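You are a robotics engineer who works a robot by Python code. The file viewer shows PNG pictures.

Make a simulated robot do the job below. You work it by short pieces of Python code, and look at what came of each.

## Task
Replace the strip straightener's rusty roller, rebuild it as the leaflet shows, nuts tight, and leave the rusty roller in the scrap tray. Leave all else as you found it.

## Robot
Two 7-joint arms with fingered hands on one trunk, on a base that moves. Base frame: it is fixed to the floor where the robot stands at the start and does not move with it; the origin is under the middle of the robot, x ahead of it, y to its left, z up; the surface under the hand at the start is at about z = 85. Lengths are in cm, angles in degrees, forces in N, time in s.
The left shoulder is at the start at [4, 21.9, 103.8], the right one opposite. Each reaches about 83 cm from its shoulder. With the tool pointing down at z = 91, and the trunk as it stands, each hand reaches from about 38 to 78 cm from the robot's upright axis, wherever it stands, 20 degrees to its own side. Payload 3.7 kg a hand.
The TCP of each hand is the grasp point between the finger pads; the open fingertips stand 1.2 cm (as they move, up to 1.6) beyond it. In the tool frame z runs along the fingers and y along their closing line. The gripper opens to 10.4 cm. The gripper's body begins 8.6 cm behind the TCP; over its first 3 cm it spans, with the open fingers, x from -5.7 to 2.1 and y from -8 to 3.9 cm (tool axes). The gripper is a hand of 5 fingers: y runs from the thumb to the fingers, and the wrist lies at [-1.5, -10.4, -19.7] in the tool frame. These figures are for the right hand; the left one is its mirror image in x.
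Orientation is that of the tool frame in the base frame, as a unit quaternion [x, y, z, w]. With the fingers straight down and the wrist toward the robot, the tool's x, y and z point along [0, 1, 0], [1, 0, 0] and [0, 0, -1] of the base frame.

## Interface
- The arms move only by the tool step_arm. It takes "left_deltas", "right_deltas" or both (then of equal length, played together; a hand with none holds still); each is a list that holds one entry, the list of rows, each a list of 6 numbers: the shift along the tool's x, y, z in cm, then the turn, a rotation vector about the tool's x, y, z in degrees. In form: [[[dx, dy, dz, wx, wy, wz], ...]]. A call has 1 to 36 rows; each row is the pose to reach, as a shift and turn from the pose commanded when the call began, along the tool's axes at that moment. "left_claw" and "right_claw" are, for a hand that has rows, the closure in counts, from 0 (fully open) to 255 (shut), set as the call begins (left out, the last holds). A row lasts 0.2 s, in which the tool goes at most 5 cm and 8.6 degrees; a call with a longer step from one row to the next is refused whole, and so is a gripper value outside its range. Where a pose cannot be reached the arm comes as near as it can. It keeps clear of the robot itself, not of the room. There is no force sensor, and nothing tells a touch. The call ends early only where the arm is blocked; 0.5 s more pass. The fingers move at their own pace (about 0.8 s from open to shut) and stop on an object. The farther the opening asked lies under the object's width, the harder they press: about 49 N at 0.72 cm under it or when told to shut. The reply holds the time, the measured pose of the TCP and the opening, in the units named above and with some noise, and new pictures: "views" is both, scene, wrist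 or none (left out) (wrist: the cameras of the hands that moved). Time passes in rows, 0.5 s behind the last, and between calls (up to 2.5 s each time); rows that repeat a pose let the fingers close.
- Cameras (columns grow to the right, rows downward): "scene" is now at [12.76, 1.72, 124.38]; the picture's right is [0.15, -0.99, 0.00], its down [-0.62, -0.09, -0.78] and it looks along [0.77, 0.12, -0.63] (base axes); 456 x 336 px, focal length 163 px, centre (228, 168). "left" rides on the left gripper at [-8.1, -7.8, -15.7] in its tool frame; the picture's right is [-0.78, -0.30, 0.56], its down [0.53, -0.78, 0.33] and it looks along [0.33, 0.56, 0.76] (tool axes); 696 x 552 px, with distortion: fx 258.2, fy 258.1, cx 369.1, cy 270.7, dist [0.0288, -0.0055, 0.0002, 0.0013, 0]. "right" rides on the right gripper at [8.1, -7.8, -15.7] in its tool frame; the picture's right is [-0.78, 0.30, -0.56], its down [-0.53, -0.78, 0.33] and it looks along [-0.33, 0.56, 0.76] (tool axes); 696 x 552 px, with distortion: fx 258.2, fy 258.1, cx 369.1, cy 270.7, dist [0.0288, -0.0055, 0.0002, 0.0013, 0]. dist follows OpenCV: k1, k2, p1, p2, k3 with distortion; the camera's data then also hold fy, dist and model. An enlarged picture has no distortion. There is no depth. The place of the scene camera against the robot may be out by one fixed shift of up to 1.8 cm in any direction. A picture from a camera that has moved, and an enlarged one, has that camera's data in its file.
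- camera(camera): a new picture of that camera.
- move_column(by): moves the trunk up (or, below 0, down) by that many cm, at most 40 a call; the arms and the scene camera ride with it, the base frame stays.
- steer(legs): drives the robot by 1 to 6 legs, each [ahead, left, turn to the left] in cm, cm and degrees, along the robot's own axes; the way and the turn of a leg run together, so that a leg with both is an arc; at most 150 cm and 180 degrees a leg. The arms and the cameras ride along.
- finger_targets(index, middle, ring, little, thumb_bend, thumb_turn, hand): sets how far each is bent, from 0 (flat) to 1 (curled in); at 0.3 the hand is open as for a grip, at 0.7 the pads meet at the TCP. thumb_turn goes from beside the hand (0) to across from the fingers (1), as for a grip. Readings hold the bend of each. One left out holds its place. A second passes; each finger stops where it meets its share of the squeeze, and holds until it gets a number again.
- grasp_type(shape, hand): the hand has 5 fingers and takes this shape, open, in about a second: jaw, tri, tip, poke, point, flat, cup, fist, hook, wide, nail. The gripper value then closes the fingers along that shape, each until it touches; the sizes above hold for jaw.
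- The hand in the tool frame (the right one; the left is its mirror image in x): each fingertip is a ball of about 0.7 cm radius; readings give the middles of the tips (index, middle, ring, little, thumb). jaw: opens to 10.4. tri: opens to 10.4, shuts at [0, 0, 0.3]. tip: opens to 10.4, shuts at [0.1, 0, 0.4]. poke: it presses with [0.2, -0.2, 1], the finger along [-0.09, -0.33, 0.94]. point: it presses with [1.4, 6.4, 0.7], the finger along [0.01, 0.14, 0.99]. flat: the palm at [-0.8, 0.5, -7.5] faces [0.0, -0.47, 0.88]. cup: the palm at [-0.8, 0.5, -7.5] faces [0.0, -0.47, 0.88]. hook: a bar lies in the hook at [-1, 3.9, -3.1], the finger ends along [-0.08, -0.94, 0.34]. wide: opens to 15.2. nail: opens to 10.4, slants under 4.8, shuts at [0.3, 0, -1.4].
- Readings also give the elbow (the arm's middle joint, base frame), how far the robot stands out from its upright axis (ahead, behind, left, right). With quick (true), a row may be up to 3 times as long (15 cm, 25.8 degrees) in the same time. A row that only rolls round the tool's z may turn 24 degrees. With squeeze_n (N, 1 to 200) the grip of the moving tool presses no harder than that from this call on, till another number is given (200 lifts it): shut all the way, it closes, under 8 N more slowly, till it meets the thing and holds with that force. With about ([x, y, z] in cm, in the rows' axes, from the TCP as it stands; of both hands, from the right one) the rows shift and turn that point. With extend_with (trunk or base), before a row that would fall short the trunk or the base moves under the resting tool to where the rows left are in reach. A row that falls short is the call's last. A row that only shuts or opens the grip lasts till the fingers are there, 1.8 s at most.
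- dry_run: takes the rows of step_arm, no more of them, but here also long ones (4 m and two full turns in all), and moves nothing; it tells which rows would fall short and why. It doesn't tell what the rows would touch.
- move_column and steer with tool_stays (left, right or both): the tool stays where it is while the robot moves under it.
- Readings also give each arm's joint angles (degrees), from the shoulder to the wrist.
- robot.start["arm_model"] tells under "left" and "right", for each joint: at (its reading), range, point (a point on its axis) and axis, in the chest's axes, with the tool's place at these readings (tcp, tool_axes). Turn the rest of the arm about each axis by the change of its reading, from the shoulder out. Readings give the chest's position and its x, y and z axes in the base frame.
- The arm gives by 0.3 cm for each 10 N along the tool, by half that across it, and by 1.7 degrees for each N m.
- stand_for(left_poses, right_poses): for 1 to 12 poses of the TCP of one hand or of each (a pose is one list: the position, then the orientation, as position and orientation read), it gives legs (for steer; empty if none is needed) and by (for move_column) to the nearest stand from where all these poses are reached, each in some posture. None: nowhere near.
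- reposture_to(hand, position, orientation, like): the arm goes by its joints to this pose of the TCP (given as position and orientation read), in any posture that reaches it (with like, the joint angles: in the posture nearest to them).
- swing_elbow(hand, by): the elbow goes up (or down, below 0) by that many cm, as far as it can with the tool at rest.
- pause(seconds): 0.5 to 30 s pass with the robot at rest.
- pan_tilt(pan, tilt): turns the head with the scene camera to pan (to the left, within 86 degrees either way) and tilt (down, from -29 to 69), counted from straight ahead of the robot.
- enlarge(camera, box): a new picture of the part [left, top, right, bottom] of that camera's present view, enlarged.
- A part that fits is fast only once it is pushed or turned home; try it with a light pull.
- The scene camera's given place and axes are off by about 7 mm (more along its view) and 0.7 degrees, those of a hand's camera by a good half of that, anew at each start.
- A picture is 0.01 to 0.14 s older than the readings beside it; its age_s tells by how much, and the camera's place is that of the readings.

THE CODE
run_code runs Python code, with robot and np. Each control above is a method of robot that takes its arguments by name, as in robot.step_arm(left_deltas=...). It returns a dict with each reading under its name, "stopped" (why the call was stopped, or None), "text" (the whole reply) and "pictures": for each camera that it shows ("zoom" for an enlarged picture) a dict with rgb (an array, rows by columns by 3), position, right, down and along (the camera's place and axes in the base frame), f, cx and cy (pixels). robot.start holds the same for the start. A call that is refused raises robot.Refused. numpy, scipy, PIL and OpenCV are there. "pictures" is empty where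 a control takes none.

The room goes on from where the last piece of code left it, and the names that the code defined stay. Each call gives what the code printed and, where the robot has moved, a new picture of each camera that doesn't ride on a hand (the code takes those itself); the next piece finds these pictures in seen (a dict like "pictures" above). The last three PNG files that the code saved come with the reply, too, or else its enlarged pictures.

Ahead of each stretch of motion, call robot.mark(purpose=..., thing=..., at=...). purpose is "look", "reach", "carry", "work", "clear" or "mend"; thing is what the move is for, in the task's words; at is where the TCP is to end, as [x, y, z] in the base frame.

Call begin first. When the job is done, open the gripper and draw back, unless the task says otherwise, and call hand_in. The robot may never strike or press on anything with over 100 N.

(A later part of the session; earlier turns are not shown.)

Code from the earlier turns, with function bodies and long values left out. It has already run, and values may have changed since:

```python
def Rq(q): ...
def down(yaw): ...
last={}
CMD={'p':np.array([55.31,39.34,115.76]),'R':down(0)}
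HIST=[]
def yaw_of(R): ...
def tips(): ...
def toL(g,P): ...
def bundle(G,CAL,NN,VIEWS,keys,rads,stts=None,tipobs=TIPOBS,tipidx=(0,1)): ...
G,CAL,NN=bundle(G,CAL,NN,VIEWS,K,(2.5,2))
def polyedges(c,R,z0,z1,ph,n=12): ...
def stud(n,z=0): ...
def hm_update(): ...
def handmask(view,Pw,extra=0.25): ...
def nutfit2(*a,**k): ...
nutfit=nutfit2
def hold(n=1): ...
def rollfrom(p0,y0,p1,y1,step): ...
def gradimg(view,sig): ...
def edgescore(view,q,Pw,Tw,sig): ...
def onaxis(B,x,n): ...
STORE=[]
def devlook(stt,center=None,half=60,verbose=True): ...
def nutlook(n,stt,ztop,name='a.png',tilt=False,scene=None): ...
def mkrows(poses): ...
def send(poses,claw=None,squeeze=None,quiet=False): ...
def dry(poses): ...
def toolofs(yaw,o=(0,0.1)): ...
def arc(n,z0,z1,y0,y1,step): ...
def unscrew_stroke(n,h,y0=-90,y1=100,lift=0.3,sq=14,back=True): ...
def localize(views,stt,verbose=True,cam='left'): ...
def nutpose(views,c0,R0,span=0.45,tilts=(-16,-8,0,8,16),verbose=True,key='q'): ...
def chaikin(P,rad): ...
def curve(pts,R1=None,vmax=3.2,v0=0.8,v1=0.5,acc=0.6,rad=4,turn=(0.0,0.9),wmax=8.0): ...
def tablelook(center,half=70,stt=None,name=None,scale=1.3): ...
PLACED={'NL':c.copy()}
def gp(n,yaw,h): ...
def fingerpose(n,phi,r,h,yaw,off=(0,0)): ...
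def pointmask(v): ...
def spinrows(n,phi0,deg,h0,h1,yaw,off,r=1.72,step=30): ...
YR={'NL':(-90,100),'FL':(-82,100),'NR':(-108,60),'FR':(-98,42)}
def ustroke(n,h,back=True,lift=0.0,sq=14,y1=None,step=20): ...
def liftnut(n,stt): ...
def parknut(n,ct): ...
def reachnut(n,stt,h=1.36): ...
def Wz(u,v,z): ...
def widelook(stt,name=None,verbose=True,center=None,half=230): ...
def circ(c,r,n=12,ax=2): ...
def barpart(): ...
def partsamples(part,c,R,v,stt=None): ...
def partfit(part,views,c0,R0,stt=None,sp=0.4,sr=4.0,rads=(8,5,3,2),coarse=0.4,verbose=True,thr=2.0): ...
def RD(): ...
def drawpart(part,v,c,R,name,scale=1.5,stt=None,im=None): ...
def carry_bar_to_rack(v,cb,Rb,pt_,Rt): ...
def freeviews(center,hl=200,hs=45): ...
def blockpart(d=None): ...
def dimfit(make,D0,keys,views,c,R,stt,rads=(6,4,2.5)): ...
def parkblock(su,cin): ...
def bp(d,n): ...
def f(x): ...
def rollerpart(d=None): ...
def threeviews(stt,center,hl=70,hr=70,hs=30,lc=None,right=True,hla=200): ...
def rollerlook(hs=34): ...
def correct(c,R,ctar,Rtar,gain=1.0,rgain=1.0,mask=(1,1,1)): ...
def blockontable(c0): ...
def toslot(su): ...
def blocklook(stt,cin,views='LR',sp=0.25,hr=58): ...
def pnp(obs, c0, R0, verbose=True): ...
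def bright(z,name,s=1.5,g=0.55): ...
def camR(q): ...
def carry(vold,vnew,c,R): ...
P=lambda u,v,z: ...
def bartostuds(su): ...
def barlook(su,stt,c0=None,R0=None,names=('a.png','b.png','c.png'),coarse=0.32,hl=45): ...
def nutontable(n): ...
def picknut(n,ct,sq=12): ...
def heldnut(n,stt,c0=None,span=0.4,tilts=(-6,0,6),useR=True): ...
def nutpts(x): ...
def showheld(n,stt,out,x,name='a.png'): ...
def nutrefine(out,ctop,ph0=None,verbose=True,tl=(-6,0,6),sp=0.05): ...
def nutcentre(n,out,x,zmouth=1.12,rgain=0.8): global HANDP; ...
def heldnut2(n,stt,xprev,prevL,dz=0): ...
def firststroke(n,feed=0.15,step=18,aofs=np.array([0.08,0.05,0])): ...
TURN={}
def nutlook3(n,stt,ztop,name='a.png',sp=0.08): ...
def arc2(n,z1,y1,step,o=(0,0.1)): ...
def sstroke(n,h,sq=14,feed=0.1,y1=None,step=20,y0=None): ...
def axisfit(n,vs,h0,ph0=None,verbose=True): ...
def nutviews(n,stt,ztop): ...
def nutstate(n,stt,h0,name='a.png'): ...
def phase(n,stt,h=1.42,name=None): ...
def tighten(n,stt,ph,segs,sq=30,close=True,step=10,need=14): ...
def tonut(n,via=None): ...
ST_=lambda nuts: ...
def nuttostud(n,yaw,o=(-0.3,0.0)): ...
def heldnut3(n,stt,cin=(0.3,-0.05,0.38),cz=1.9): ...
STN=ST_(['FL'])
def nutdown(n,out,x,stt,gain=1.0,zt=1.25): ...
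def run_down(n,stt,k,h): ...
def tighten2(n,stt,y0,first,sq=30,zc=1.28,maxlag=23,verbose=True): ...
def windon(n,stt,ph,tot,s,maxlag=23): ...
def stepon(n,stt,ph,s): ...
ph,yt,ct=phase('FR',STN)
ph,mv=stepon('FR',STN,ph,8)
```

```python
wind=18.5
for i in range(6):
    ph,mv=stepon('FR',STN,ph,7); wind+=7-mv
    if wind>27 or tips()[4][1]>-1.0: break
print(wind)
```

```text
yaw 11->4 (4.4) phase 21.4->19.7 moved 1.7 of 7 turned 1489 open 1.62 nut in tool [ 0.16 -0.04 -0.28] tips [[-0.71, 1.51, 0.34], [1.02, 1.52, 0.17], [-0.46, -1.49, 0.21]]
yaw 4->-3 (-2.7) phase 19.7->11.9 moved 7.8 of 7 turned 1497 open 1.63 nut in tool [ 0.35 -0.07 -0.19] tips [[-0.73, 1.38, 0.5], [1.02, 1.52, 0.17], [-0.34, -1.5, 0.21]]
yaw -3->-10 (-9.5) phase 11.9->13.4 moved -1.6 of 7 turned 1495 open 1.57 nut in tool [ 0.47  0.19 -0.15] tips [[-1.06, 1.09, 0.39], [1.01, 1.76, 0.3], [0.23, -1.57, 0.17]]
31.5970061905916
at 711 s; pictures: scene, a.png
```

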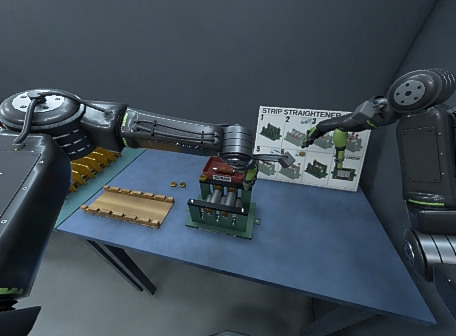

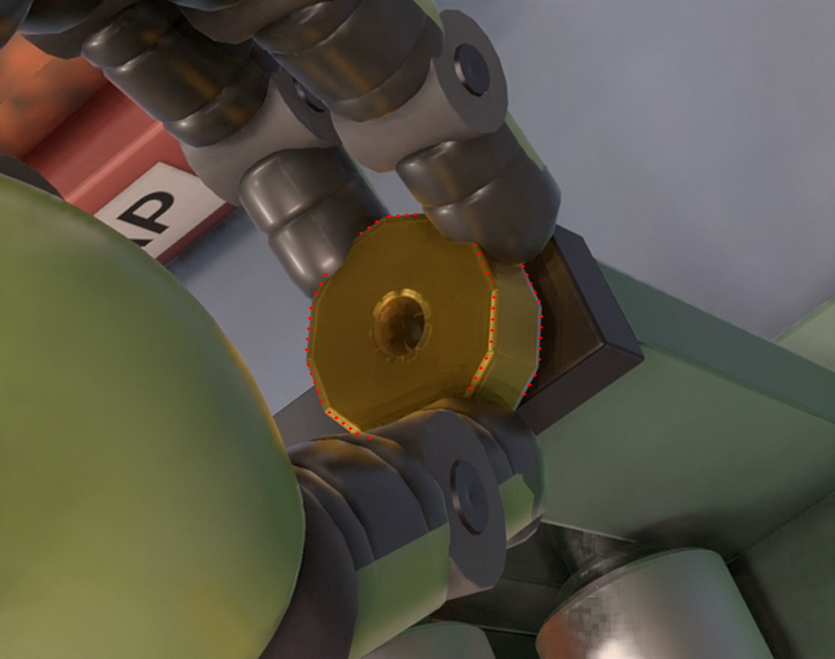

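```python
_=nutstate('FR',STN,1.45)
found=[]
def scan(name,o,depth=0):
    if isinstance(o,dict):
        if 'rgb' in o and 'position' in o:
            found.append((name,o)); return
        if depth<3:
            for k,v in list(o.items()): scan(f"{name}[{k!r}]",v,depth+1)
    elif isinstance(o,(list,tuple)) and depth<3 and len(o)<400:
        for i,v in enumerate(o): scan(f"{name}[{i}]",v,depth+1)
for k,v in list(globals().items()):
    if not k.startswith('__') and k not in('found','HIST','LOG'): scan(k,v)
seenid=set()
for nm,o in found:
    if id(o) in seenid: continue
    seenid.add(id(o))
    if o['rgb'].shape[1]==456: print(nm,np.round(o['position'],1),round(o['f']))
print(len(STORE),[ (i,s[0].get('stt',{}).get('nuts'),round(yaw_of(s[0]['cmd'][1])),np.round(s[0]['cmd'][0],1).tolist()) for i,s in enumerate(STORE[:60])])
```

```text
FR turned 1495 yaw -10 | L height 1.559 phase 14.1 | S 1.444 (16/24) | R 1.328 (39/47) | TCP-cmd [-0.47 -0.5   0.01] open 1.57
seen['scene'] [ 20.7   5.5 134.4] 163
S0 [ 12.8   1.7 124.4] 163
ZS [ 12.8   1.7 124.4] 915
st['pictures']['scene'] [ 12.8   1.7 124.4] 163
_[3]['S'] [ 20.7   5.5 134.4] 2615
_[3]['SA'] [ 20.7   5.5 134.4] 828
v [ 20.9   5.7 134.2] 2615
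S1 [ 21.    5.8 134.2] 163
ZS1 [ 21.    5.8 134.2] 752
S3 [ 20.9   5.7 134.1] 163
ZS3 [ 20.9   5.7 134.1] 980
S5 [ 20.9   5.8 134. ] 163
ZS8 [ 20.9   5.7 134.3] 980
ZSx [ 20.9   5.8 134.2] 1484
Sf [ 20.9   5.8 134.4] 163
SA [ 20.9   5.8 134.4] 828
Sp [ 20.9   5.8 134.1] 163
ZSrack [ 20.9   5.8 134.1] 678
qS [ 20.9   6.1 133.6] 678
Sb [ 20.9   5.7 134.1] 886
S [ 20.9   5.8 134.5] 1830
ROLLV[1] [ 20.8   5.8 134. ] 1490
Sd [ 20.8   5.8 134. ] 886
TV['S'] [ 20.9   5.6 134.1] 2329
TV['SA'] [ 20.9   5.6 134.1] 820
Sk [ 20.8   5.8 134.3] 1830
ob[1][0] [ 20.9   5.8 134.3] 1830
TV2['S'] [ 20.9   5.7 134.4] 1664
TV2['SA'] [ 20.9   5.7 134.4] 828
Sn [ 20.8   5.8 134.3] 1331
Sx [ 20.9   5.8 134.3] 1830
TRS [ 20.8   5.8 134.3] 1164
S2 [ 21.    5.6 134.1] 2329
obs[12][0] [ 20.9   5.7 134.2] 2615
SB [ 20.9   5.8 134.4] 2615
Sv [ 20.8   5.6 134.2] 2329
BV['SA'] [ 20.9   5.7 134.2] 820
BV['S1'] [ 20.9   5.7 134.2] 2615
BV['S2'] [ 20.9   5.7 134.2] 2615
vs[2] [ 20.9   5.7 134.2] 820
NV['S'] [ 20.9   5.6 134.2] 2615
NV['SA'] [ 20.9   5.6 134.2] 828
85 [(0, ('FL', 'NR', 'FR'), 90, [50.5, 21.2, 97.4]), (1, ('FL', 'NR', 'FR'), 90, [50.5, 21.2, 97.3]), (2, ('FL', 'NR', 'FR'), 90, [50.5, 21.2, 97.7]), (3, ('FL', 'NR', 'FR'), 90, [50.5, 21.2, 98.0]), (4, ('FL', 'NR', 'FR'), 100, [50.4, 21.2, 97.8]), (5, ('FL', 'NR', 'FR'), 100, [50.4, 21.2, 97.9]), (6, ('FL', 'NR', 'FR'), 100, [50.4, 21.2, 97.9]), (7, ('FL', 'NR', 'FR'), 100, [50.4, 21.2, 98.0]), (8, ('FL', 'NR', 'FR'), 100, [50.4, 21.2, 98.0]), (9, ('FL', 'NR', 'FR'), 100, [50.4, 21.2, 98.1]), (10, ('FL', 'NR', 'FR'), 100, [50.4, 21.2, 100.7]), (11, ('FL', 'FR'), -85, [49.4, 6.0, 97.4]), (12, ('FL', 'FR'), -15, [49.5, 6.1, 97.4]), (13, ('FL', 'FR'), -50, [49.4, 6.1, 100.2]), (14, ('FL', 'FR'), -108, [49.4, 6.0, 97.4]), (15, ('FL', 'FR'), 60, [49.4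, 6.2, 97.4]), (16, ('FL', 'FR'), 60, [49.4, 6.2, 97.4]), (17, ('FL', 'FR'), 60, [49.4, 6.2, 97.5]), (18, ('FL', 'FR'), 60, [49.4, 6.2, 97.6]), (19, ('FL', 'FR'), 60, [49.4, 6.2, 97.9]), (20, ('FL', 'FR'), 60, [49.4, 6.2, 100.7]), (21, ('FL',), -98, [59.1, 5.4, 97.4]), (22, ('FL',), 42, [59.2, 5.5, 97.4]), (23, ('FL',), 62, [59.2, 5.5, 97.6]), (24, ('FL',), 62, [59.2, 5.5, 97.9]), (25, ('FL',), 62, [59.2, 5.5, 100.7]), (26, (), -88, [60.2, 20.3, 97.4]), (27, (), 103, [60.2, 20.5, 97.6]), (28, (), 103, [60.2, 20.5, 97.9]), (29, (), 103, [60.2, 20.5, 100.7]), (30, (), -4, [59.7, 12.9, 96.0]), (31, (), -4, [59.9, 13.2, 95.9]), (32, (), -4, [59.9, 13.2, 99.1]), (33, (), -4, [50.0, 13.7, 96.0]), (34, (), -4, [50.0, 13.7, 99.1]), (35, (), -4, [59.6, 10.6, 97.3]), (36, (), -4, [59.6, 10.6, 95.0]), (37, (), -4, [59.6, 10.6, 99.2]), (38, (), -4, [49.8, 11.2, 95.0]), (39, (), -4, [49.8, 11.2, 99.1]), (40, (), 86, [54.6, 10.6, 95.8]), (41, (), 86, [54.8, 10.6, 92.4]), (42, (), 86, [54.8, 10.6, 92.4]), (43, (), 86, [54.8, 10.6, 97.4]), (44, (), 86, [54.7, 10.9, 96.8]), (45, (), 87, [54.8, 11.0, 96.0]), (46, (), 87, [54.8, 11.0, 94.9]), (47, (), 87, [54.8, 11.0, 92.3]), (48, (), 87, [54.8, 11.0, 97.9]), (49, (), -4, [59.6, 10.5, 97.8]), (50, (), -4, [59.6, 10.5, 97.8]), (51, (), -2, [59.8, 10.6, 97.0]), (52, (), -4, [59.7, 10.6, 94.9]), (53, (), -4, [49.8, 11.2, 97.8]), (54, (), -3, [50.0, 10.8, 97.0]), (55, (), -3, [49.9, 10.9, 94.8]), (56, (), -3, [49.9, 10.9, 94.8]), (57, (), -4, [60.7, 10.5, 94.7]), (58, (), -4, [61.1, 10.5, 94.7]), (59, (), -4, [59.9, 10.6, 97.5])]
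at 711 s; pictures: a.png
```

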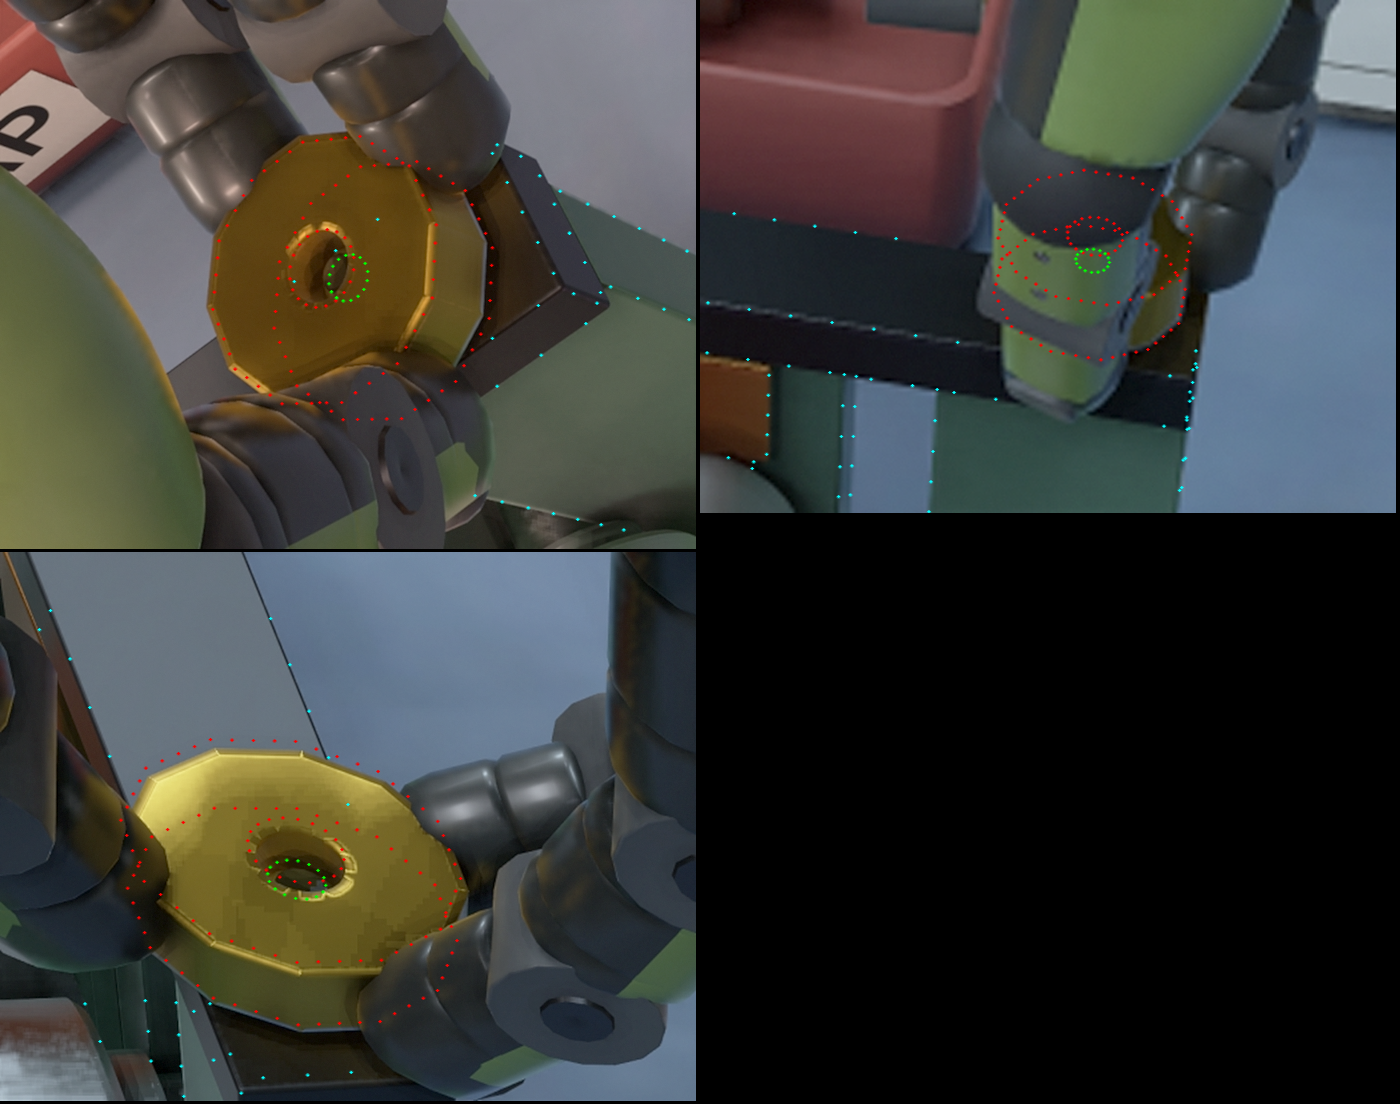

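```python
robot.mark(purpose='work',thing='nut',at=[float(v) for v in gp('FR',-5,1.2)])
send(hold(1)+arc2('FR',G['zb']+1.2,28,20),claw=158,quiet=True)
ph,yt,ct=phase('FR',STN); print('phase when let go',round(ph,1),ct.round(2))
send(hold(1),claw=255,squeeze=34,quiet=True); print(last['left_opening'],tips()[[0,1,4]].tolist())
ph,mv=stepon('FR',STN,ph,18); wind=18-mv
for i in range(6):
    ph,mv=stepon('FR',STN,ph,6); wind+=6-mv
    if wind>25 or tips()[4][1]>-1.0: break
print(wind)
```

```text
phase when let go 14.5 [-0.01  0.   -0.31]
1.96 [[-0.84, 1.53, 0.49], [0.86, 1.48, 0.25], [0.01, -1.73, 0.24]]
yaw 28->10 (10.3) phase 14.5->14.6 moved -0.1 of 18 turned 1495 open 1.44 nut in tool [-0.26 -0.04 -0.27] tips [[-0.8, 1.48, 0.41], [0.92, 1.21, 0.19], [-0.48, -1.66, 0.27]]
yaw 10->4 (4.2) phase 14.6->13.9 moved 0.8 of 6 turned 1496 open 1.44 nut in tool [-0.03 -0.14 -0.24] tips [[-0.85, 1.54, 0.36], [1.13, 1.2, 0.23], [-0.37, -1.55, 0.19]]
yaw 4->-2 (-1.5) phase 13.9->6.1 moved 7.7 of 6 turned 1503 open 1.33 nut in tool [-0.03 -0.01 -0.17] tips [[-1.39, 1.05, 0.3], [1.04, 1.4, 0.29], [-0.13, -1.69, 0.14]]
time_s: 718.5
left_position: [58.71, 4.6, 96.99]
left_orientation: [0.758, 0.653, -0.006, 0.004]
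left_opening: 1.3
left_shape: tri
left_bend: [0.74, 0.6, 1.0, 1.0, 0.63, 1.0]
left_fingertips: [[-0.57, -0.41, -0.23], [0.7, 1.95, 0.49], [2.57, -0.46, -6.59], [3.69, -0.63, -7.08], [0.34, -1.33, 0.1]]
left_joint angles: [108.7, 21.7, -105.8, 104.1, 67.7, -67.5, 81.8]
left_elbow: [40.8, 35.85, 122.88]
right_position: [63.8, -14.77, 106.88]
right_orientation: [0.461, 0.887, 0.014, 0.009]
right_opening: 10.39
right_shape: jaw
right_bend: [0.3, 0.3, 0.3, 0.3, 0.3, 0.97]
right_fingertips: [[0.57, 5.8, 0.24], [-1.05, 5.82, 0.39], [-2.75, 5.84, -0.01], [-4.34, 5.76, -1.99], [0.06, -5.93, 0.23]]
right_joint angles: [65.6, 23.9, -18.5, 91.9, 53.3, -106.3, -2.0]
right_elbow: [39.69, -29.94, 103.11]
left joints allow a turn about the tool's z of: [150.0, -130.0]
trunk travel left (down, up): [-37.3, 9.8]
robot x, y, heading: [7.59, 4.03, 0.3]
stands out: [63.9, 36.1, 37.9, 41.6]
chest position: [8.24, 3.74, 113.54]
chest axes: [[1.0, 0.0012, -0.0017], [-0.0012, 1.0, 0.0034], [0.0017, -0.0034, 1.0]]
head pan, tilt: [8.6, 38.8]
Traceback (most recent call last):
  File "code172", line 8, in <module>
    ph,mv=stepon('FR',STN,ph,6); wind+=6-mv
          ~~~~~~^^^^^^^^^^^^^^^
  File "code168", line 4, in stepon
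    send(arc2(n,CMD['p'][2],y1,10),quiet=True)
    ~~~~^^^^^^^^^^^^^^^^^^^^^^^^^^^^^^^^^^^^^^
  File "code46", line 25, in send
    print(r['text']); raise RuntimeError('far from the commanded pose')
                      ^^^^^^^^^^^^^^^^^^^^^^^^^^^^^^^^^^^^^^^^^^^^^^^^^
RuntimeError: far from the commanded pose
at 718 s; pictures: scene, a.png
```

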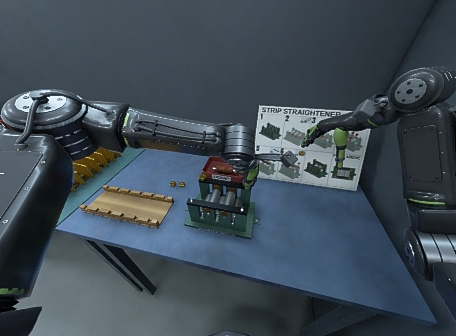

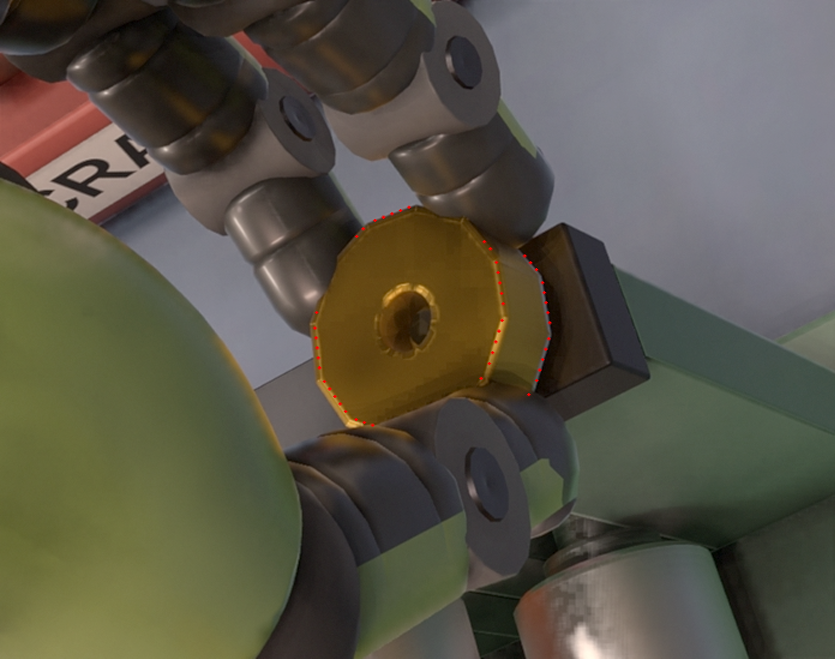

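```python
robot.mark(purpose='clear',thing='nut',at=[float(v) for v in CMD['p']+[0,0,4]])
send(hold(1),claw=150)
ph,yt,ct=phase('FR',STN,name='a.png'); print('phase now',round(ph,1),ct.round(2))
for i,h_ in enumerate(HIST[:75]):
    print(i,h_[0].round(2),round(yaw_of(h_[1]),1),'meas yaw',round(yaw_of(h_[3]),1),h_[4]['left_opening'],h_[4]['time_s'],np.array(h_[4]['left_fingertips'])[[0,1,4],0].tolist())
for i,n in ((11,'NR'),(12,'NR'),(13,'NR'),(14,'NR'),(15,'NR'),(21,'FR'),(22,'FR'),(26,'FL'),(27,'FL')):
    B=STORE[i][-1]
    try:
        x,Pw=nutfit([B],stud(n,1.42),verbose=False); print(i,n,round(yaw_of(B['cmd'][1])),'phase',round(x[3]%30,1),B['tips'][[0,1,4],0])
    except Exception as e: print(i,e)
```

```text
t=720.6 cmd [59.34  5.56 97.19] yaw -8.0 | meas-cmd [-0.21  0.03 -0.11] [-0.15  0.17  0.05] | open 4.34 | q [109, 22, -106, 104, 68, -68, 81] chest z 113.53
phase now 2.9 [-0.31  0.11 -0.23]
0 [ 53.  28. 107.] -55.0 meas yaw -55.0 5.12 9.6 [-0.9, 0.86, -0.01]
1 [ 51.   21.2 101. ] -135.0 meas yaw -135.2 5.12 12.2 [-0.9, 0.86, -0.01]
2 [ 50.33  21.14 100.2 ] -80.0 meas yaw -80.0 5.12 13.9 [-0.9, 0.86, -0.01]
3 [50.53 21.1  97.41] -80.0 meas yaw -80.1 5.12 14.9 [-0.9, 0.86, -0.01]
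4 [50.4  21.04 97.53] -80.0 meas yaw -80.1 2.14 16.2 [-0.84, 0.8, 0.01]
5 [50.43 21.1  97.59] 20.0 meas yaw 20.2 1.38 18.3 [-0.9, 0.95, -0.13]
6 [50.43 21.1  97.61] 90.0 meas yaw 90.2 1.37 19.9 [-0.84, 0.74, 0.11]
7 [50.43 21.1  97.83] 90.0 meas yaw 90.3 1.39 20.6 [-0.98, 0.78, 0.03]
8 [50.43 21.1  97.53] -80.0 meas yaw -80.0 4.34 24.1 [-0.87, 0.79, 0.03]
9 [50.43 21.1  97.53] -80.0 meas yaw -79.9 2.02 25.6 [-0.91, 0.81, -0.04]
10 [50.43 21.1  97.68] 90.0 meas yaw 90.1 1.68 28.8 [-0.98, 0.81, -0.08]
11 [50.43 21.1  97.9 ] 90.0 meas yaw 90.1 1.67 29.1 [-0.98, 0.81, -0.08]
12 [50.43 21.1  97.55] -80.0 meas yaw -80.2 4.37 32.7 [-0.96, 0.92, 0.01]
13 [50.43 21.1  97.55] -80.0 meas yaw -80.1 1.79 34.4 [-0.76, 0.86, 0.08]
14 [50.43 21.1  97.91] 90.0 meas yaw 90.3 1.59 37.5 [-1.01, 1.01, -0.03]
15 [ 50.43  21.1  100.11] 90.0 meas yaw 90.0 0.0 39.5 [-0.88, 1.15, -0.06]
16 [50.51 21.2  97.42] 90.0 meas yaw 90.0 4.16 41.6 [-0.86, 0.9, 0.01]
17 [50.47 21.2  97.3 ] 90.0 meas yaw 90.0 3.2 42.2 [-0.96, 0.86, 0.03]
18 [50.47 21.2  97.7 ] 90.0 meas yaw 90.0 1.83 43.4 [-0.82, 0.86, -0.06]
19 [50.47 21.2  98.  ] 90.0 meas yaw 90.1 1.73 44.1 [-0.95, 0.86, -0.06]
20 [50.43 21.   97.45] -90.0 meas yaw -89.9 4.08 47.7 [-0.75, 0.78, -0.02]
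21 [50.43 21.   97.45] -90.0 meas yaw -89.9 1.9 49.0 [-0.94, 0.81, 0.01]
22 [50.41 21.2  97.8 ] 100.0 meas yaw 100.3 1.86 52.0 [-0.96, 0.99, 0.01]
23 [50.43 21.   97.51] -90.0 meas yaw -90.0 4.09 55.8 [-0.87, 0.93, -0.01]
24 [50.43 21.   97.51] -90.0 meas yaw -89.9 1.91 58.3 [-0.86, 0.93, 0.03]
25 [50.41 21.2  97.86] 100.0 meas yaw 100.2 1.77 61.3 [-0.86, 0.92, -0.16]
26 [50.43 21.   97.56] -90.0 meas yaw -90.3 3.98 65.1 [-0.91, 0.88, 0.05]
27 [50.43 21.   97.56] -90.0 meas yaw -90.1 1.66 66.8 [-0.9, 0.86, -0.02]
28 [50.41 21.2  97.91] 100.0 meas yaw 99.9 1.58 69.8 [-0.9, 0.81, -0.15]
29 [50.43 21.   97.61] -90.0 meas yaw -90.1 4.03 73.6 [-0.83, 0.84, 0.04]
30 [50.43 21.   97.61] -90.0 meas yaw -90.0 1.63 75.1 [-0.91, 0.96, -0.06]
31 [50.41 21.2  97.96] 100.0 meas yaw 99.8 1.54 78.2 [-0.77, 1.05, -0.07]
32 [50.43 21.   97.67] -90.0 meas yaw -90.1 4.08 81.8 [-0.83, 0.86, 0.0]
33 [50.43 21.   97.67] -90.0 meas yaw -89.9 1.75 83.5 [-0.95, 0.97, -0.11]
34 [50.41 21.2  98.02] 100.0 meas yaw 100.1 1.67 86.5 [-0.95, 0.91, -0.13]
35 [50.43 21.   97.72] -90.0 meas yaw -90.2 3.96 90.3 [-0.97, 0.88, -0.04]
36 [50.43 21.   97.72] -90.0 meas yaw -90.0 1.76 92.0 [-0.89, 0.89, -0.08]
37 [50.41 21.2  98.07] 100.0 meas yaw 100.3 1.63 95.1 [-0.89, 0.89, 0.06]
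38 [ 50.41  21.2  100.67] 100.0 meas yaw 100.0 1.66 97.1 [-0.75, 0.89, -0.02]
39 [66.5  32.   86.85] 0.0 meas yaw 0.2 1.53 101.5 [-0.93, 1.0, 0.17]
40 [66.5  32.   86.45] 0.0 meas yaw 0.2 1.53 102.1 [-0.93, 1.0, 0.17]
41 [66.5 32.  90. ] 0.0 meas yaw 0.2 4.23 104.2 [-0.92, 0.83, 0.06]
42 [49.39  6.04 97.37] -85.0 meas yaw -85.0 4.32 108.7 [-0.92, 0.92, 0.06]
43 [49.39  6.04 97.37] -85.0 meas yaw -85.0 1.55 111.0 [-0.97, 0.96, -0.07]
44 [49.48  6.11 97.41] -15.0 meas yaw -15.1 1.57 112.6 [-0.97, 0.96, 0.01]
45 [49.48  6.11 99.81] -15.0 meas yaw -14.9 4.27 114.4 [-0.89, 0.85, 0.01]
46 [46.09  7.   97.28] -15.0 meas yaw -15.0 0.0 117.3 [-1.28, 1.01, -1.81]
47 [46.47 10.87 99.46] -15.0 meas yaw -14.9 0.0 123.5 [-1.38, 1.01, -1.81]
48 [ 49.45   6.06 100.19] -50.0 meas yaw -50.2 0.0 125.5 [-1.38, 1.01, -1.81]
49 [49.35  6.04 97.37] -108.0 meas yaw -108.1 4.09 132.7 [-0.91, 0.91, 0.04]
50 [49.35  6.04 97.37] -108.0 meas yaw -107.9 1.93 134.6 [-0.88, 0.9, 0.04]
51 [49.43  6.22 97.39] 60.0 meas yaw 60.1 1.78 137.2 [-0.71, 0.9, -0.1]
52 [49.35  6.04 97.4 ] -108.0 meas yaw -107.8 3.88 140.7 [-0.8, 0.87, 0.03]
53 [49.35  6.04 97.4 ] -108.0 meas yaw -107.8 1.84 142.0 [-0.83, 0.88, -0.01]
54 [49.43  6.22 97.44] 60.0 meas yaw 60.2 1.61 144.6 [-0.83, 0.87, -0.08]
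55 [49.35  6.04 97.44] -108.0 meas yaw -108.2 4.07 148.0 [-0.89, 0.89, 0.0]
56 [49.35  6.04 97.44] -108.0 meas yaw -107.9 1.95 149.5 [-0.89, 0.88, -0.08]
57 [49.43  6.22 97.48] 60.0 meas yaw 60.1 1.75 152.1 [-1.04, 0.98, -0.16]
58 [49.35  6.04 97.4 ] -108.0 meas yaw -108.1 4.02 155.5 [-0.92, 0.94, -0.05]
59 [49.35  6.04 97.4 ] -108.0 meas yaw -108.1 1.79 157.2 [-0.92, 1.0, 0.0]
60 [49.43  6.22 97.44] 60.0 meas yaw 60.0 1.7 159.7 [-0.77, 1.0, -0.09]
61 [49.35  6.04 97.45] -108.0 meas yaw -108.2 4.04 163.2 [-0.93, 0.9, -0.04]
62 [49.35  6.04 97.45] -108.0 meas yaw -108.1 1.89 164.7 [-0.86, 0.9, -0.02]
63 [49.43  6.22 97.49] 60.0 meas yaw 60.1 1.66 167.2 [-0.9, 1.04, -0.16]
64 [49.35  6.04 97.49] -108.0 meas yaw -107.8 4.17 170.7 [-0.74, 0.89, 0.02]
65 [49.35  6.04 97.49] -108.0 meas yaw -107.9 2.06 172.2 [-0.95, 0.9, -0.03]
66 [49.43  6.22 97.53] 60.0 meas yaw 60.3 1.79 174.8 [-0.81, 0.91, -0.17]
67 [49.35  6.04 97.54] -108.0 meas yaw -108.4 3.96 178.0 [-0.91, 0.89, 0.04]
68 [49.35  6.04 97.54] -108.0 meas yaw -108.1 1.76 179.5 [-0.9, 0.79, -0.05]
69 [49.43  6.22 97.58] 60.0 meas yaw 60.1 1.57 182.0 [-1.04, 0.93, -0.12]
70 [49.35  6.04 97.59] -108.0 meas yaw -108.2 3.98 185.4 [-0.94, 0.94, -0.03]
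71 [49.35  6.04 97.59] -108.0 meas yaw -107.9 1.62 186.7 [-0.89, 0.93, -0.05]
72 [49.43  6.22 97.88] 60.0 meas yaw 59.9 1.64 189.8 [-0.81, 0.97, -0.11]
73 [ 49.43   6.22 100.68] 60.0 meas yaw 59.9 1.64 190.9 [-0.9, 0.97, 0.2]
74 [66.42 35.97 86.55] 0.0 meas yaw 0.0 1.73 196.0 [-0.88, 0.8, 0.1]
11 NR -85 phase 29.5 [-0.92  0.92  0.06]
12 NR -15 phase 6.5 [-0.97  0.96  0.01]
13 NR -50 phase 16.0 [-0.93  0.97 -0.09]
14 NR -108 phase 16.5 [-0.91  0.91  0.04]
15 NR 60 phase 4.6 [-0.71  0.9  -0.1 ]
21 FR -98 phase 29.7 [-0.91  0.72  0.02]
22 FR 42 phase 19.2 [-0.87  1.03 -0.18]
26 FL -88 phase 29.6 [-0.9   0.94  0.04]
27 FL 103 phase 3.0 [-0.93  0.8  -0.12]
at 721 s; pictures: scene, a.png
```

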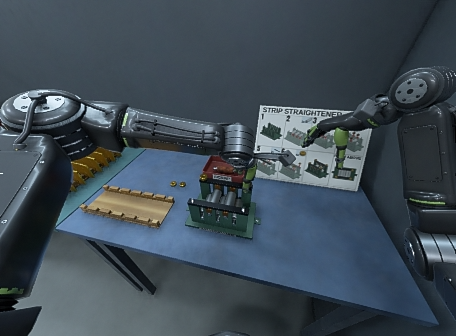

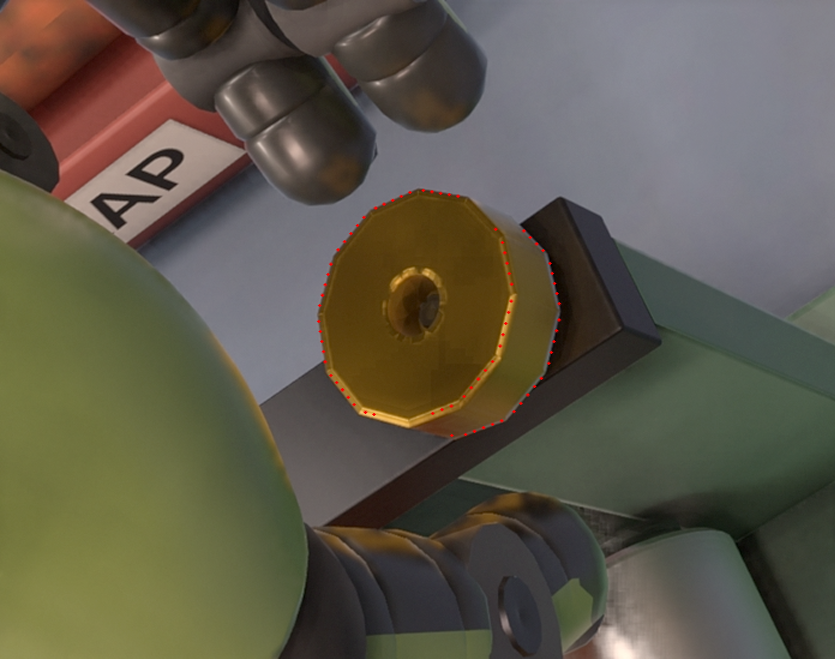

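```python
def tonut(n):
    pn=PLACED[n]+toolofs(0)+[0.1,0.05,0]; pn[2]=88.3
    robot.mark(purpose='reach',thing='nut',at=[float(pn[0]),float(pn[1]),86.4])
    rows=curve([np.r_[CMD['p'][:2],102.3],np.r_[pn[:2],102.0],pn],down(0),rad=[2.5,6],vmax=3.2,v0=0.6,v1=0.4,acc=0.55,turn=(0.1,0.8)); t=dry(rows); assert t.startswith('every'),t
    send(rows+rows[-1:]); return nutontable(n)
G['phFR']=2.9; STN=ST_(['FL','FR']); CUR=STN
ct,ph=tonut('NR')
assert np.abs(ct[:2]).max()<0.6
picknut('NR',ct)
nuttostud('NR',60,o=(0,0.05))
NV,xN=heldnut3('NR',STN,cin=(0.05,-0.08,0.38))
```

```text
t=725.4 cmd [66.12 36.17 88.3 ] yaw -0.0 | meas-cmd [-0.16  0.11 -0.09] [-0.24 -0.24 -0.16] | open 4.34 | q [99, 57, -113, 92, 67, -45, 48] chest z 113.61
nut centre [66.08 35.96 86.23] axis [0.039 0.028 0.999] tilt 2.8 score 63.0 of 77
nut in tool [-0.197  0.219  2.222] phase 27.5
t=727.8 cmd [66.44 36.   86.38] yaw -0.0 | meas-cmd [-0.15 -0.05 -0.11] [-0.16 -0.16 -0.08] | open 2.04 | q [96, 56, -113, 91, 65, -44, 50] chest z 113.61
[[-0.93, 1.23, 0.38], [0.94, 1.48, 0.4], [0.0, -2.34, 0.25]]
t=733.5 cmd [49.49  6.3  98.62] yaw 60.0 | meas-cmd [-0.2   0.08 -0.13] [ 0.03  0.11 -0.02] | open 1.8 | q [121, 2, -112, 102, 99, -98, 150] chest z 113.48
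[[-0.8, 1.26, 0.35], [0.85, 1.36, 0.42], [-0.06, -2.02, 0.38]]
true TCP [49.3   6.34 98.51] true-cmd [-0.19  0.04 -0.11] [-0.05  0.28  0.07] inliers 310 of 451
quality {'LA': (310, 451), 'SA': (417, 529)}
93.4 [-5.271 -7.437  2.274] [26.  -0.8 -2.4] [(58, 59), (42, 65)]
91.9 [-5.265 -7.429  2.274] [24.1 -2.5 -0.8] [(54, 60), (51, 64)]
91.9 [-5.27  -7.435  2.276] [25.  -0.8 -2.3] [(57, 58), (42, 63)]
ring centre off the stud [-0.372  0.063  2.274] hub mouth [-0.334  0.05   1.385] tilt about u,v [-0.8 -2.4] phase 26.0 in tool [ 0.22 -0.21  0.25]
at 734 s; pictures: scene, a.png
```

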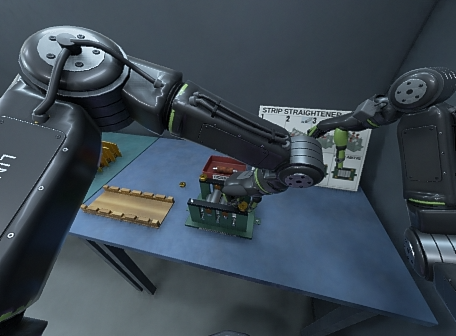

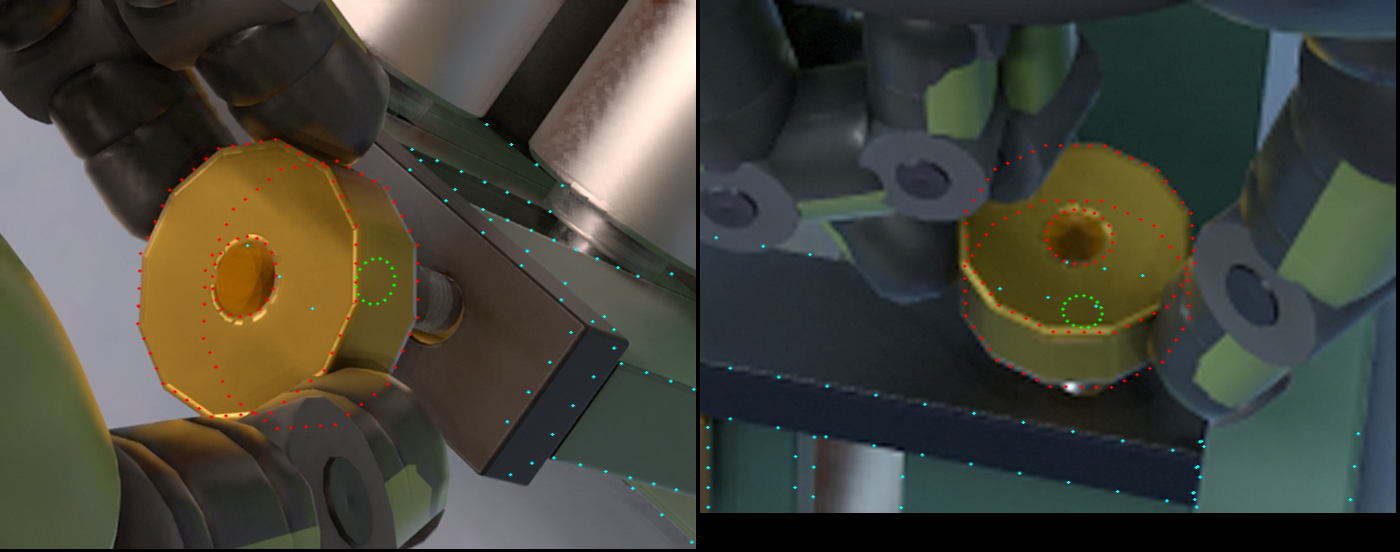

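```python
p1,Rn=nutcentre('NR',NV,xN,zmouth=1.2,rgain=0.6); print(p1-CMD['p'])
send([(p1+[0,0,0.08],Rn),(p1,Rn),(p1,Rn),(p1,Rn)]); print(tips()[[0,1,4]].tolist())
cin=NV['L']['true'][1].inv().apply(xN[:3]-NV['L']['true'][0])
NV,xN=heldnut3('NR',STN,cin)
```

```text
[ 0.358 -0.085 -0.191]
t=734.4 cmd [49.85  6.22 98.43] yaw 60.0 | meas-cmd [-0.13  0.   -0.07] [ 0.09  0.19 -0.13] | open 1.8 | q [120, 1, -112, 100, 100, -99, 148] chest z 113.48
[[-0.8, 1.26, 0.35], [0.85, 1.36, 0.42], [-0.06, -2.02, 0.38]]
true TCP [49.77  6.21 98.26] true-cmd [-0.07 -0.01 -0.17] [ 0.02  0.23 -0.02] inliers 279 of 434
quality {'LA': (279, 434), 'SA': (442, 549)}
95.1 [-4.887 -7.528  2.054] [24.9 -1.  -0.1] [(53, 57), (55, 66)]
93.1 [-4.89  -7.528  2.057] [24.8 -0.  -0.8] [(55, 59), (51, 66)]
93.1 [-4.893 -7.535  2.054] [-3.6 -0.9 -0.1] [(54, 58), (55, 65)]
ring centre off the stud [ 0.012 -0.029  2.054] hub mouth [ 0.014 -0.044  1.164] tilt about u,v [-1.  -0.1] phase 24.9 in tool [ 0.31 -0.25  0.23]
at 734 s; pictures: scene, a.png
```

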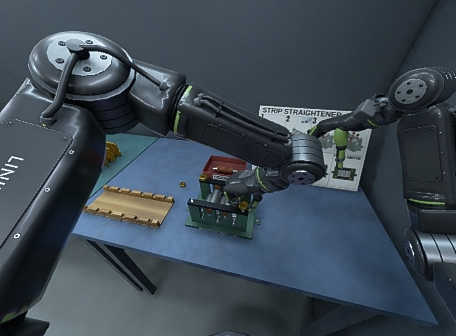

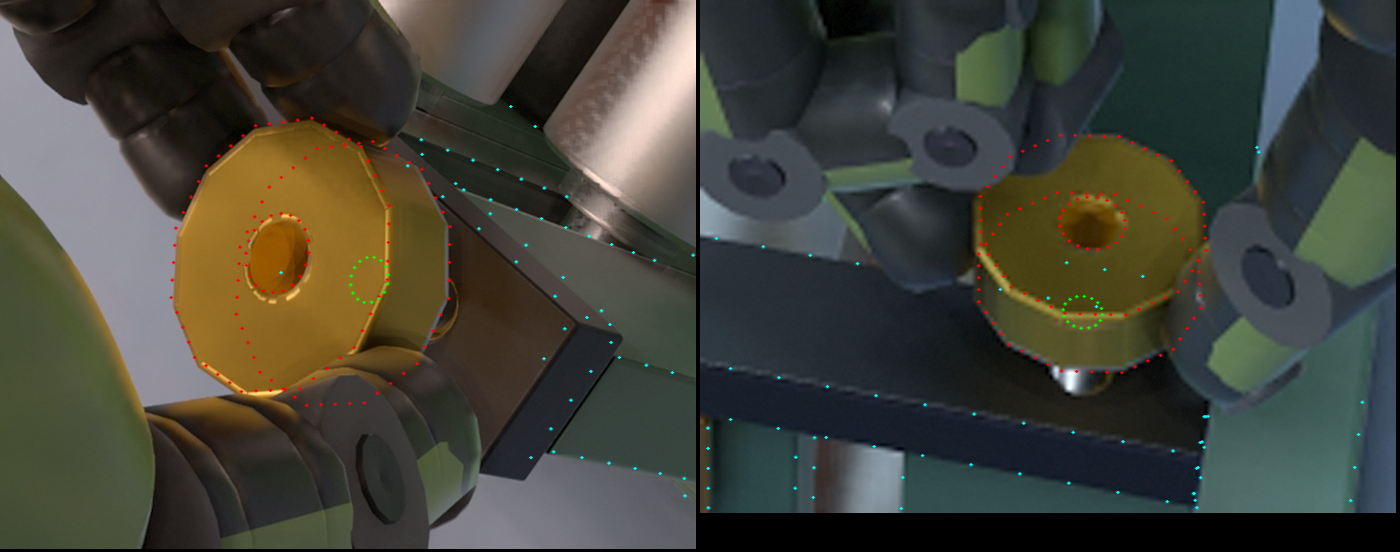

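```python
NV,xN=nutdown('NR',NV,xN,STN,gain=0.8,zt=1.22)
```

```text
t=735.9 cmd [49.84  6.26 97.6 ] yaw 60.0 | meas-cmd [-0.15 -0.01  0.09] [ 0.2   0.16 -0.13] | open 1.73 | q [119, 1, -112, 100, 99, -99, 149] chest z 113.48
[[-0.91, 1.23, 0.37], [0.85, 1.36, 0.42], [-0.06, -2.02, 0.38]]
true TCP [49.63  6.27 97.68] true-cmd [-0.2   0.01  0.08] [ 0.15  0.15 -0.1 ] inliers 282 of 406
quality {'LA': (282, 406), 'SA': (426, 531)}
99.3 [-4.891 -7.522  1.381] [24.9  0.8  0.3] [(57, 58), (52, 62)]
99.0 [-4.891 -7.522  1.381] [24.9  0.9  0.3] [(57, 58), (53, 62)]
99.0 [-4.891 -7.522  1.381] [24.9  0.8  0.3] [(57, 58), (53, 62)]
ring centre off the stud [ 0.008 -0.023  1.381] hub mouth [ 0.003 -0.009  0.491] tilt about u,v [0.8 0.3] phase 24.9 in tool [ 0.16 -0.23  0.31]
at 736 s; pictures: scene, a.png
```

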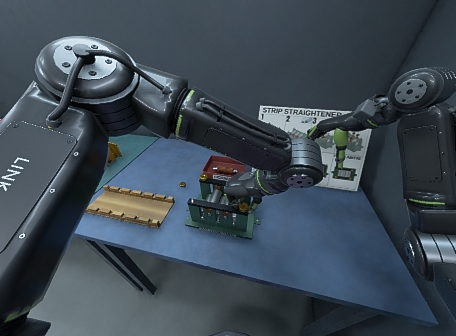

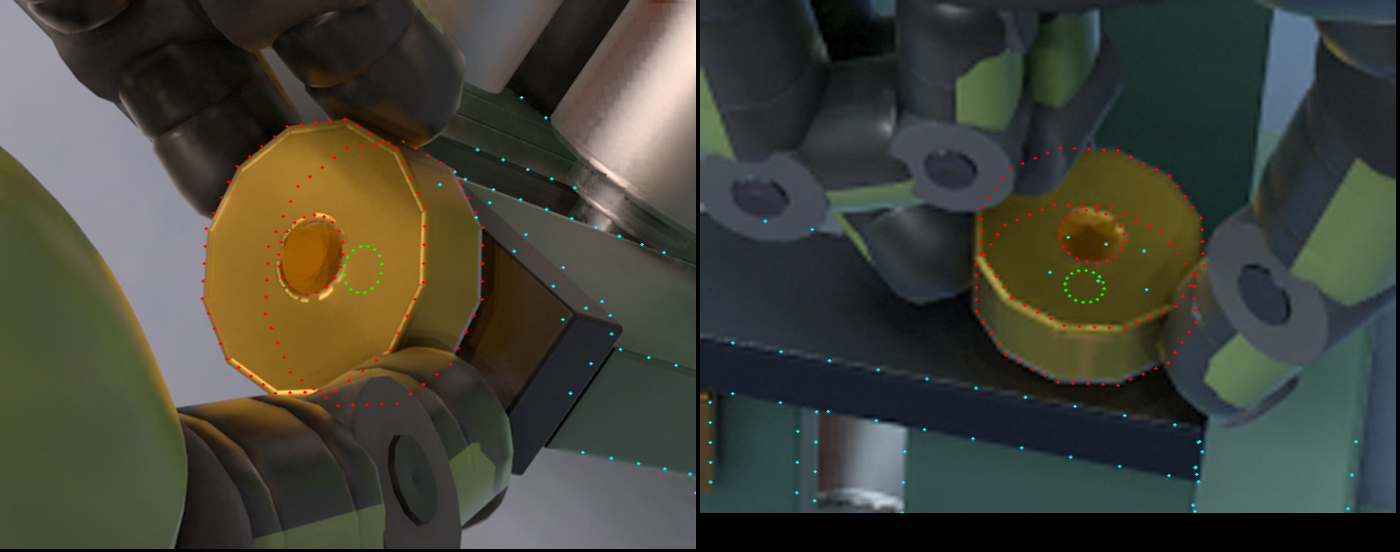

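```python
robot.mark(purpose='work',thing='nut',at=[float(v) for v in gp('NR',-108,1.55)])
send([(CMD['p']-[0,0,0.12],CMD['R'])],quiet=True)
TURN['NR']=firststroke('NR',feed=0.05)
_=nutstate('NR',STN,1.76,'b.png')
h,ph=run_down('NR',STN,3,1.76)
```

```text
offset in tool [-0.33  0.22 -0.01]
t=739.3 cmd [49.18  6.16 97.43] yaw -108.0 | meas-cmd [-0.07  0.05  0.03] [-0.36 -0.06  0.17] | open 1.83 | q [96, 33, -92, 99, 122, -64, -48] chest z 113.62
[[-0.83, 1.06, 0.44], [0.83, 1.45, 0.33], [-0.03, -1.95, 0.19]]
NR turned 168 yaw -108 | L height 1.842 phase 16.7 | S 1.872 (38/52) | TCP-cmd [-0.    0.03 -0.06] open 1.83
NR turned 336 yaw -108 | L height 1.777 phase 24.9 | S 1.822 (41/58) | TCP-cmd [ 0.02 -0.15  0.03] open 1.79
NR turned 504 yaw -108 | L height 1.721 phase 4.1 | S 1.778 (43/59) | TCP-cmd [-0.07 -0.28  0.12] open 1.58
NR turned 672 yaw -108 | L height 1.693 phase 24.2 | S 1.726 (40/55) | TCP-cmd [ 0.13 -0.06  0.13] open 1.77
at 762 s; pictures: scene, b.png, a.png
```

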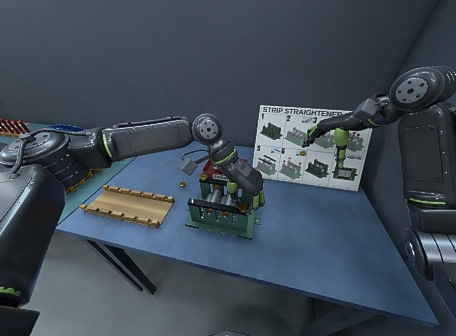

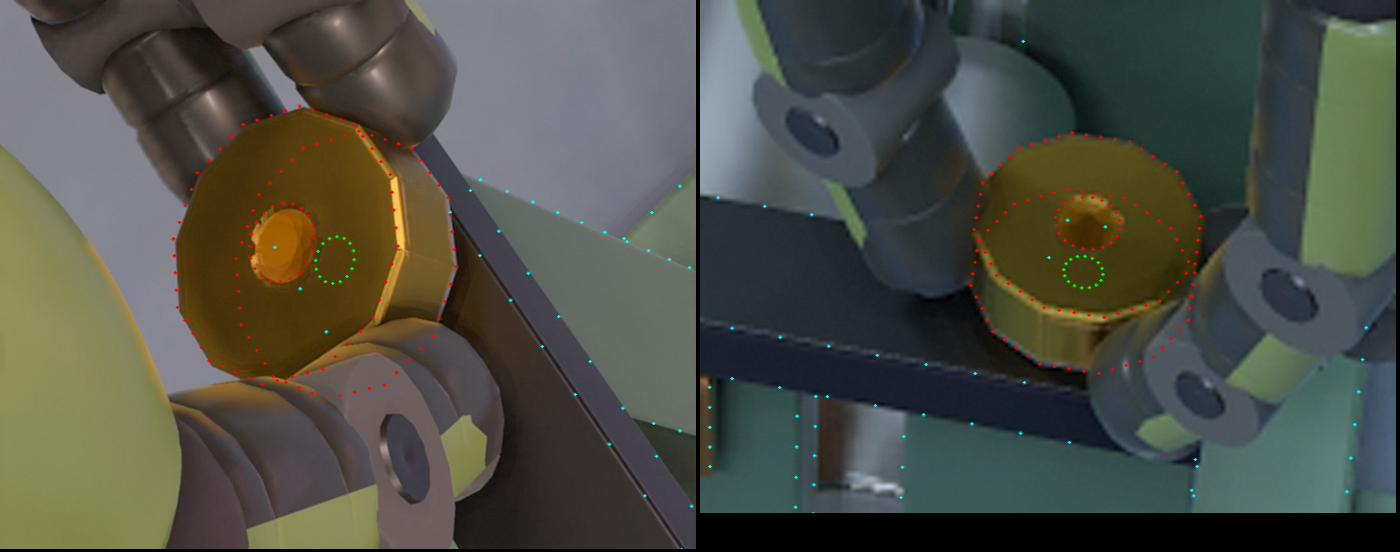

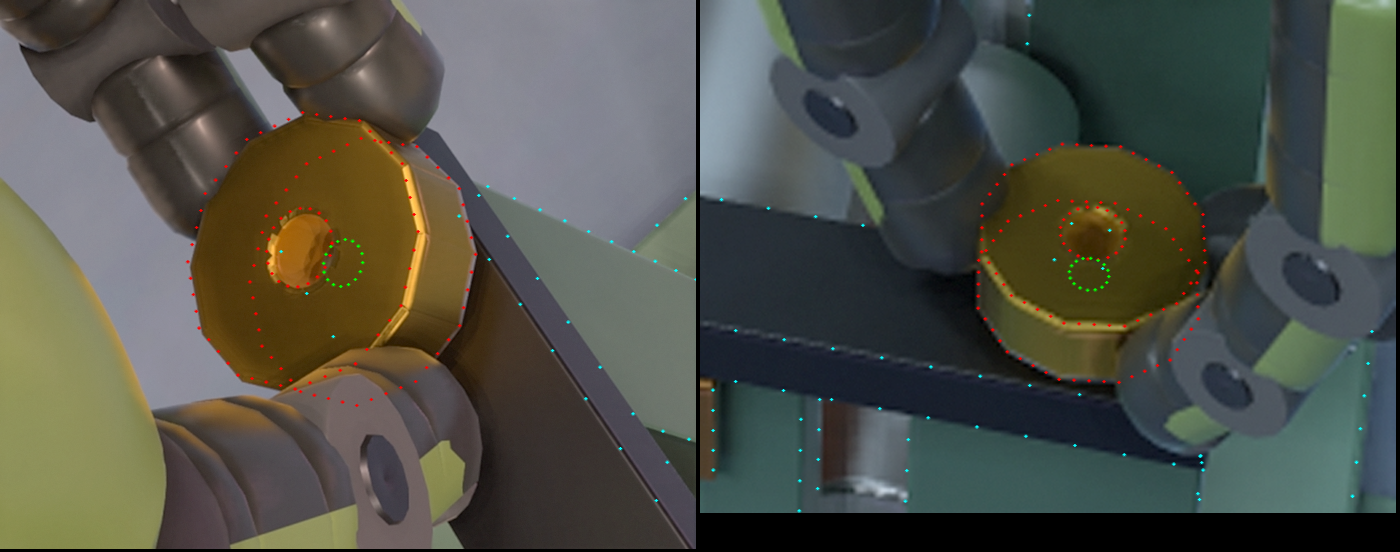

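```python
h,ph=run_down('NR',STN,4,1.65)
```

```text
NR turned 840 yaw -108 | L height 1.633 phase 3.1 | S 1.686 (38/52) | TCP-cmd [ 0.01 -0.17  0.08] open 1.56
NR turned 1008 yaw -108 | L height 1.576 phase 16.9 | S 1.638 (40/56) | TCP-cmd [0.19 0.   0.04] open 1.81
NR turned 1176 yaw -108 | L height 1.534 phase 1.5 | S 1.590 (43/58) | TCP-cmd [ 0.02  0.01 -0.03] open 1.85
NR turned 1344 yaw -108 | L height 1.469 phase 17.6 | S 1.554 (39/54) | TCP-cmd [ 0.17 -0.13  0.15] open 1.96
at 792 s; pictures: scene, a.png
```

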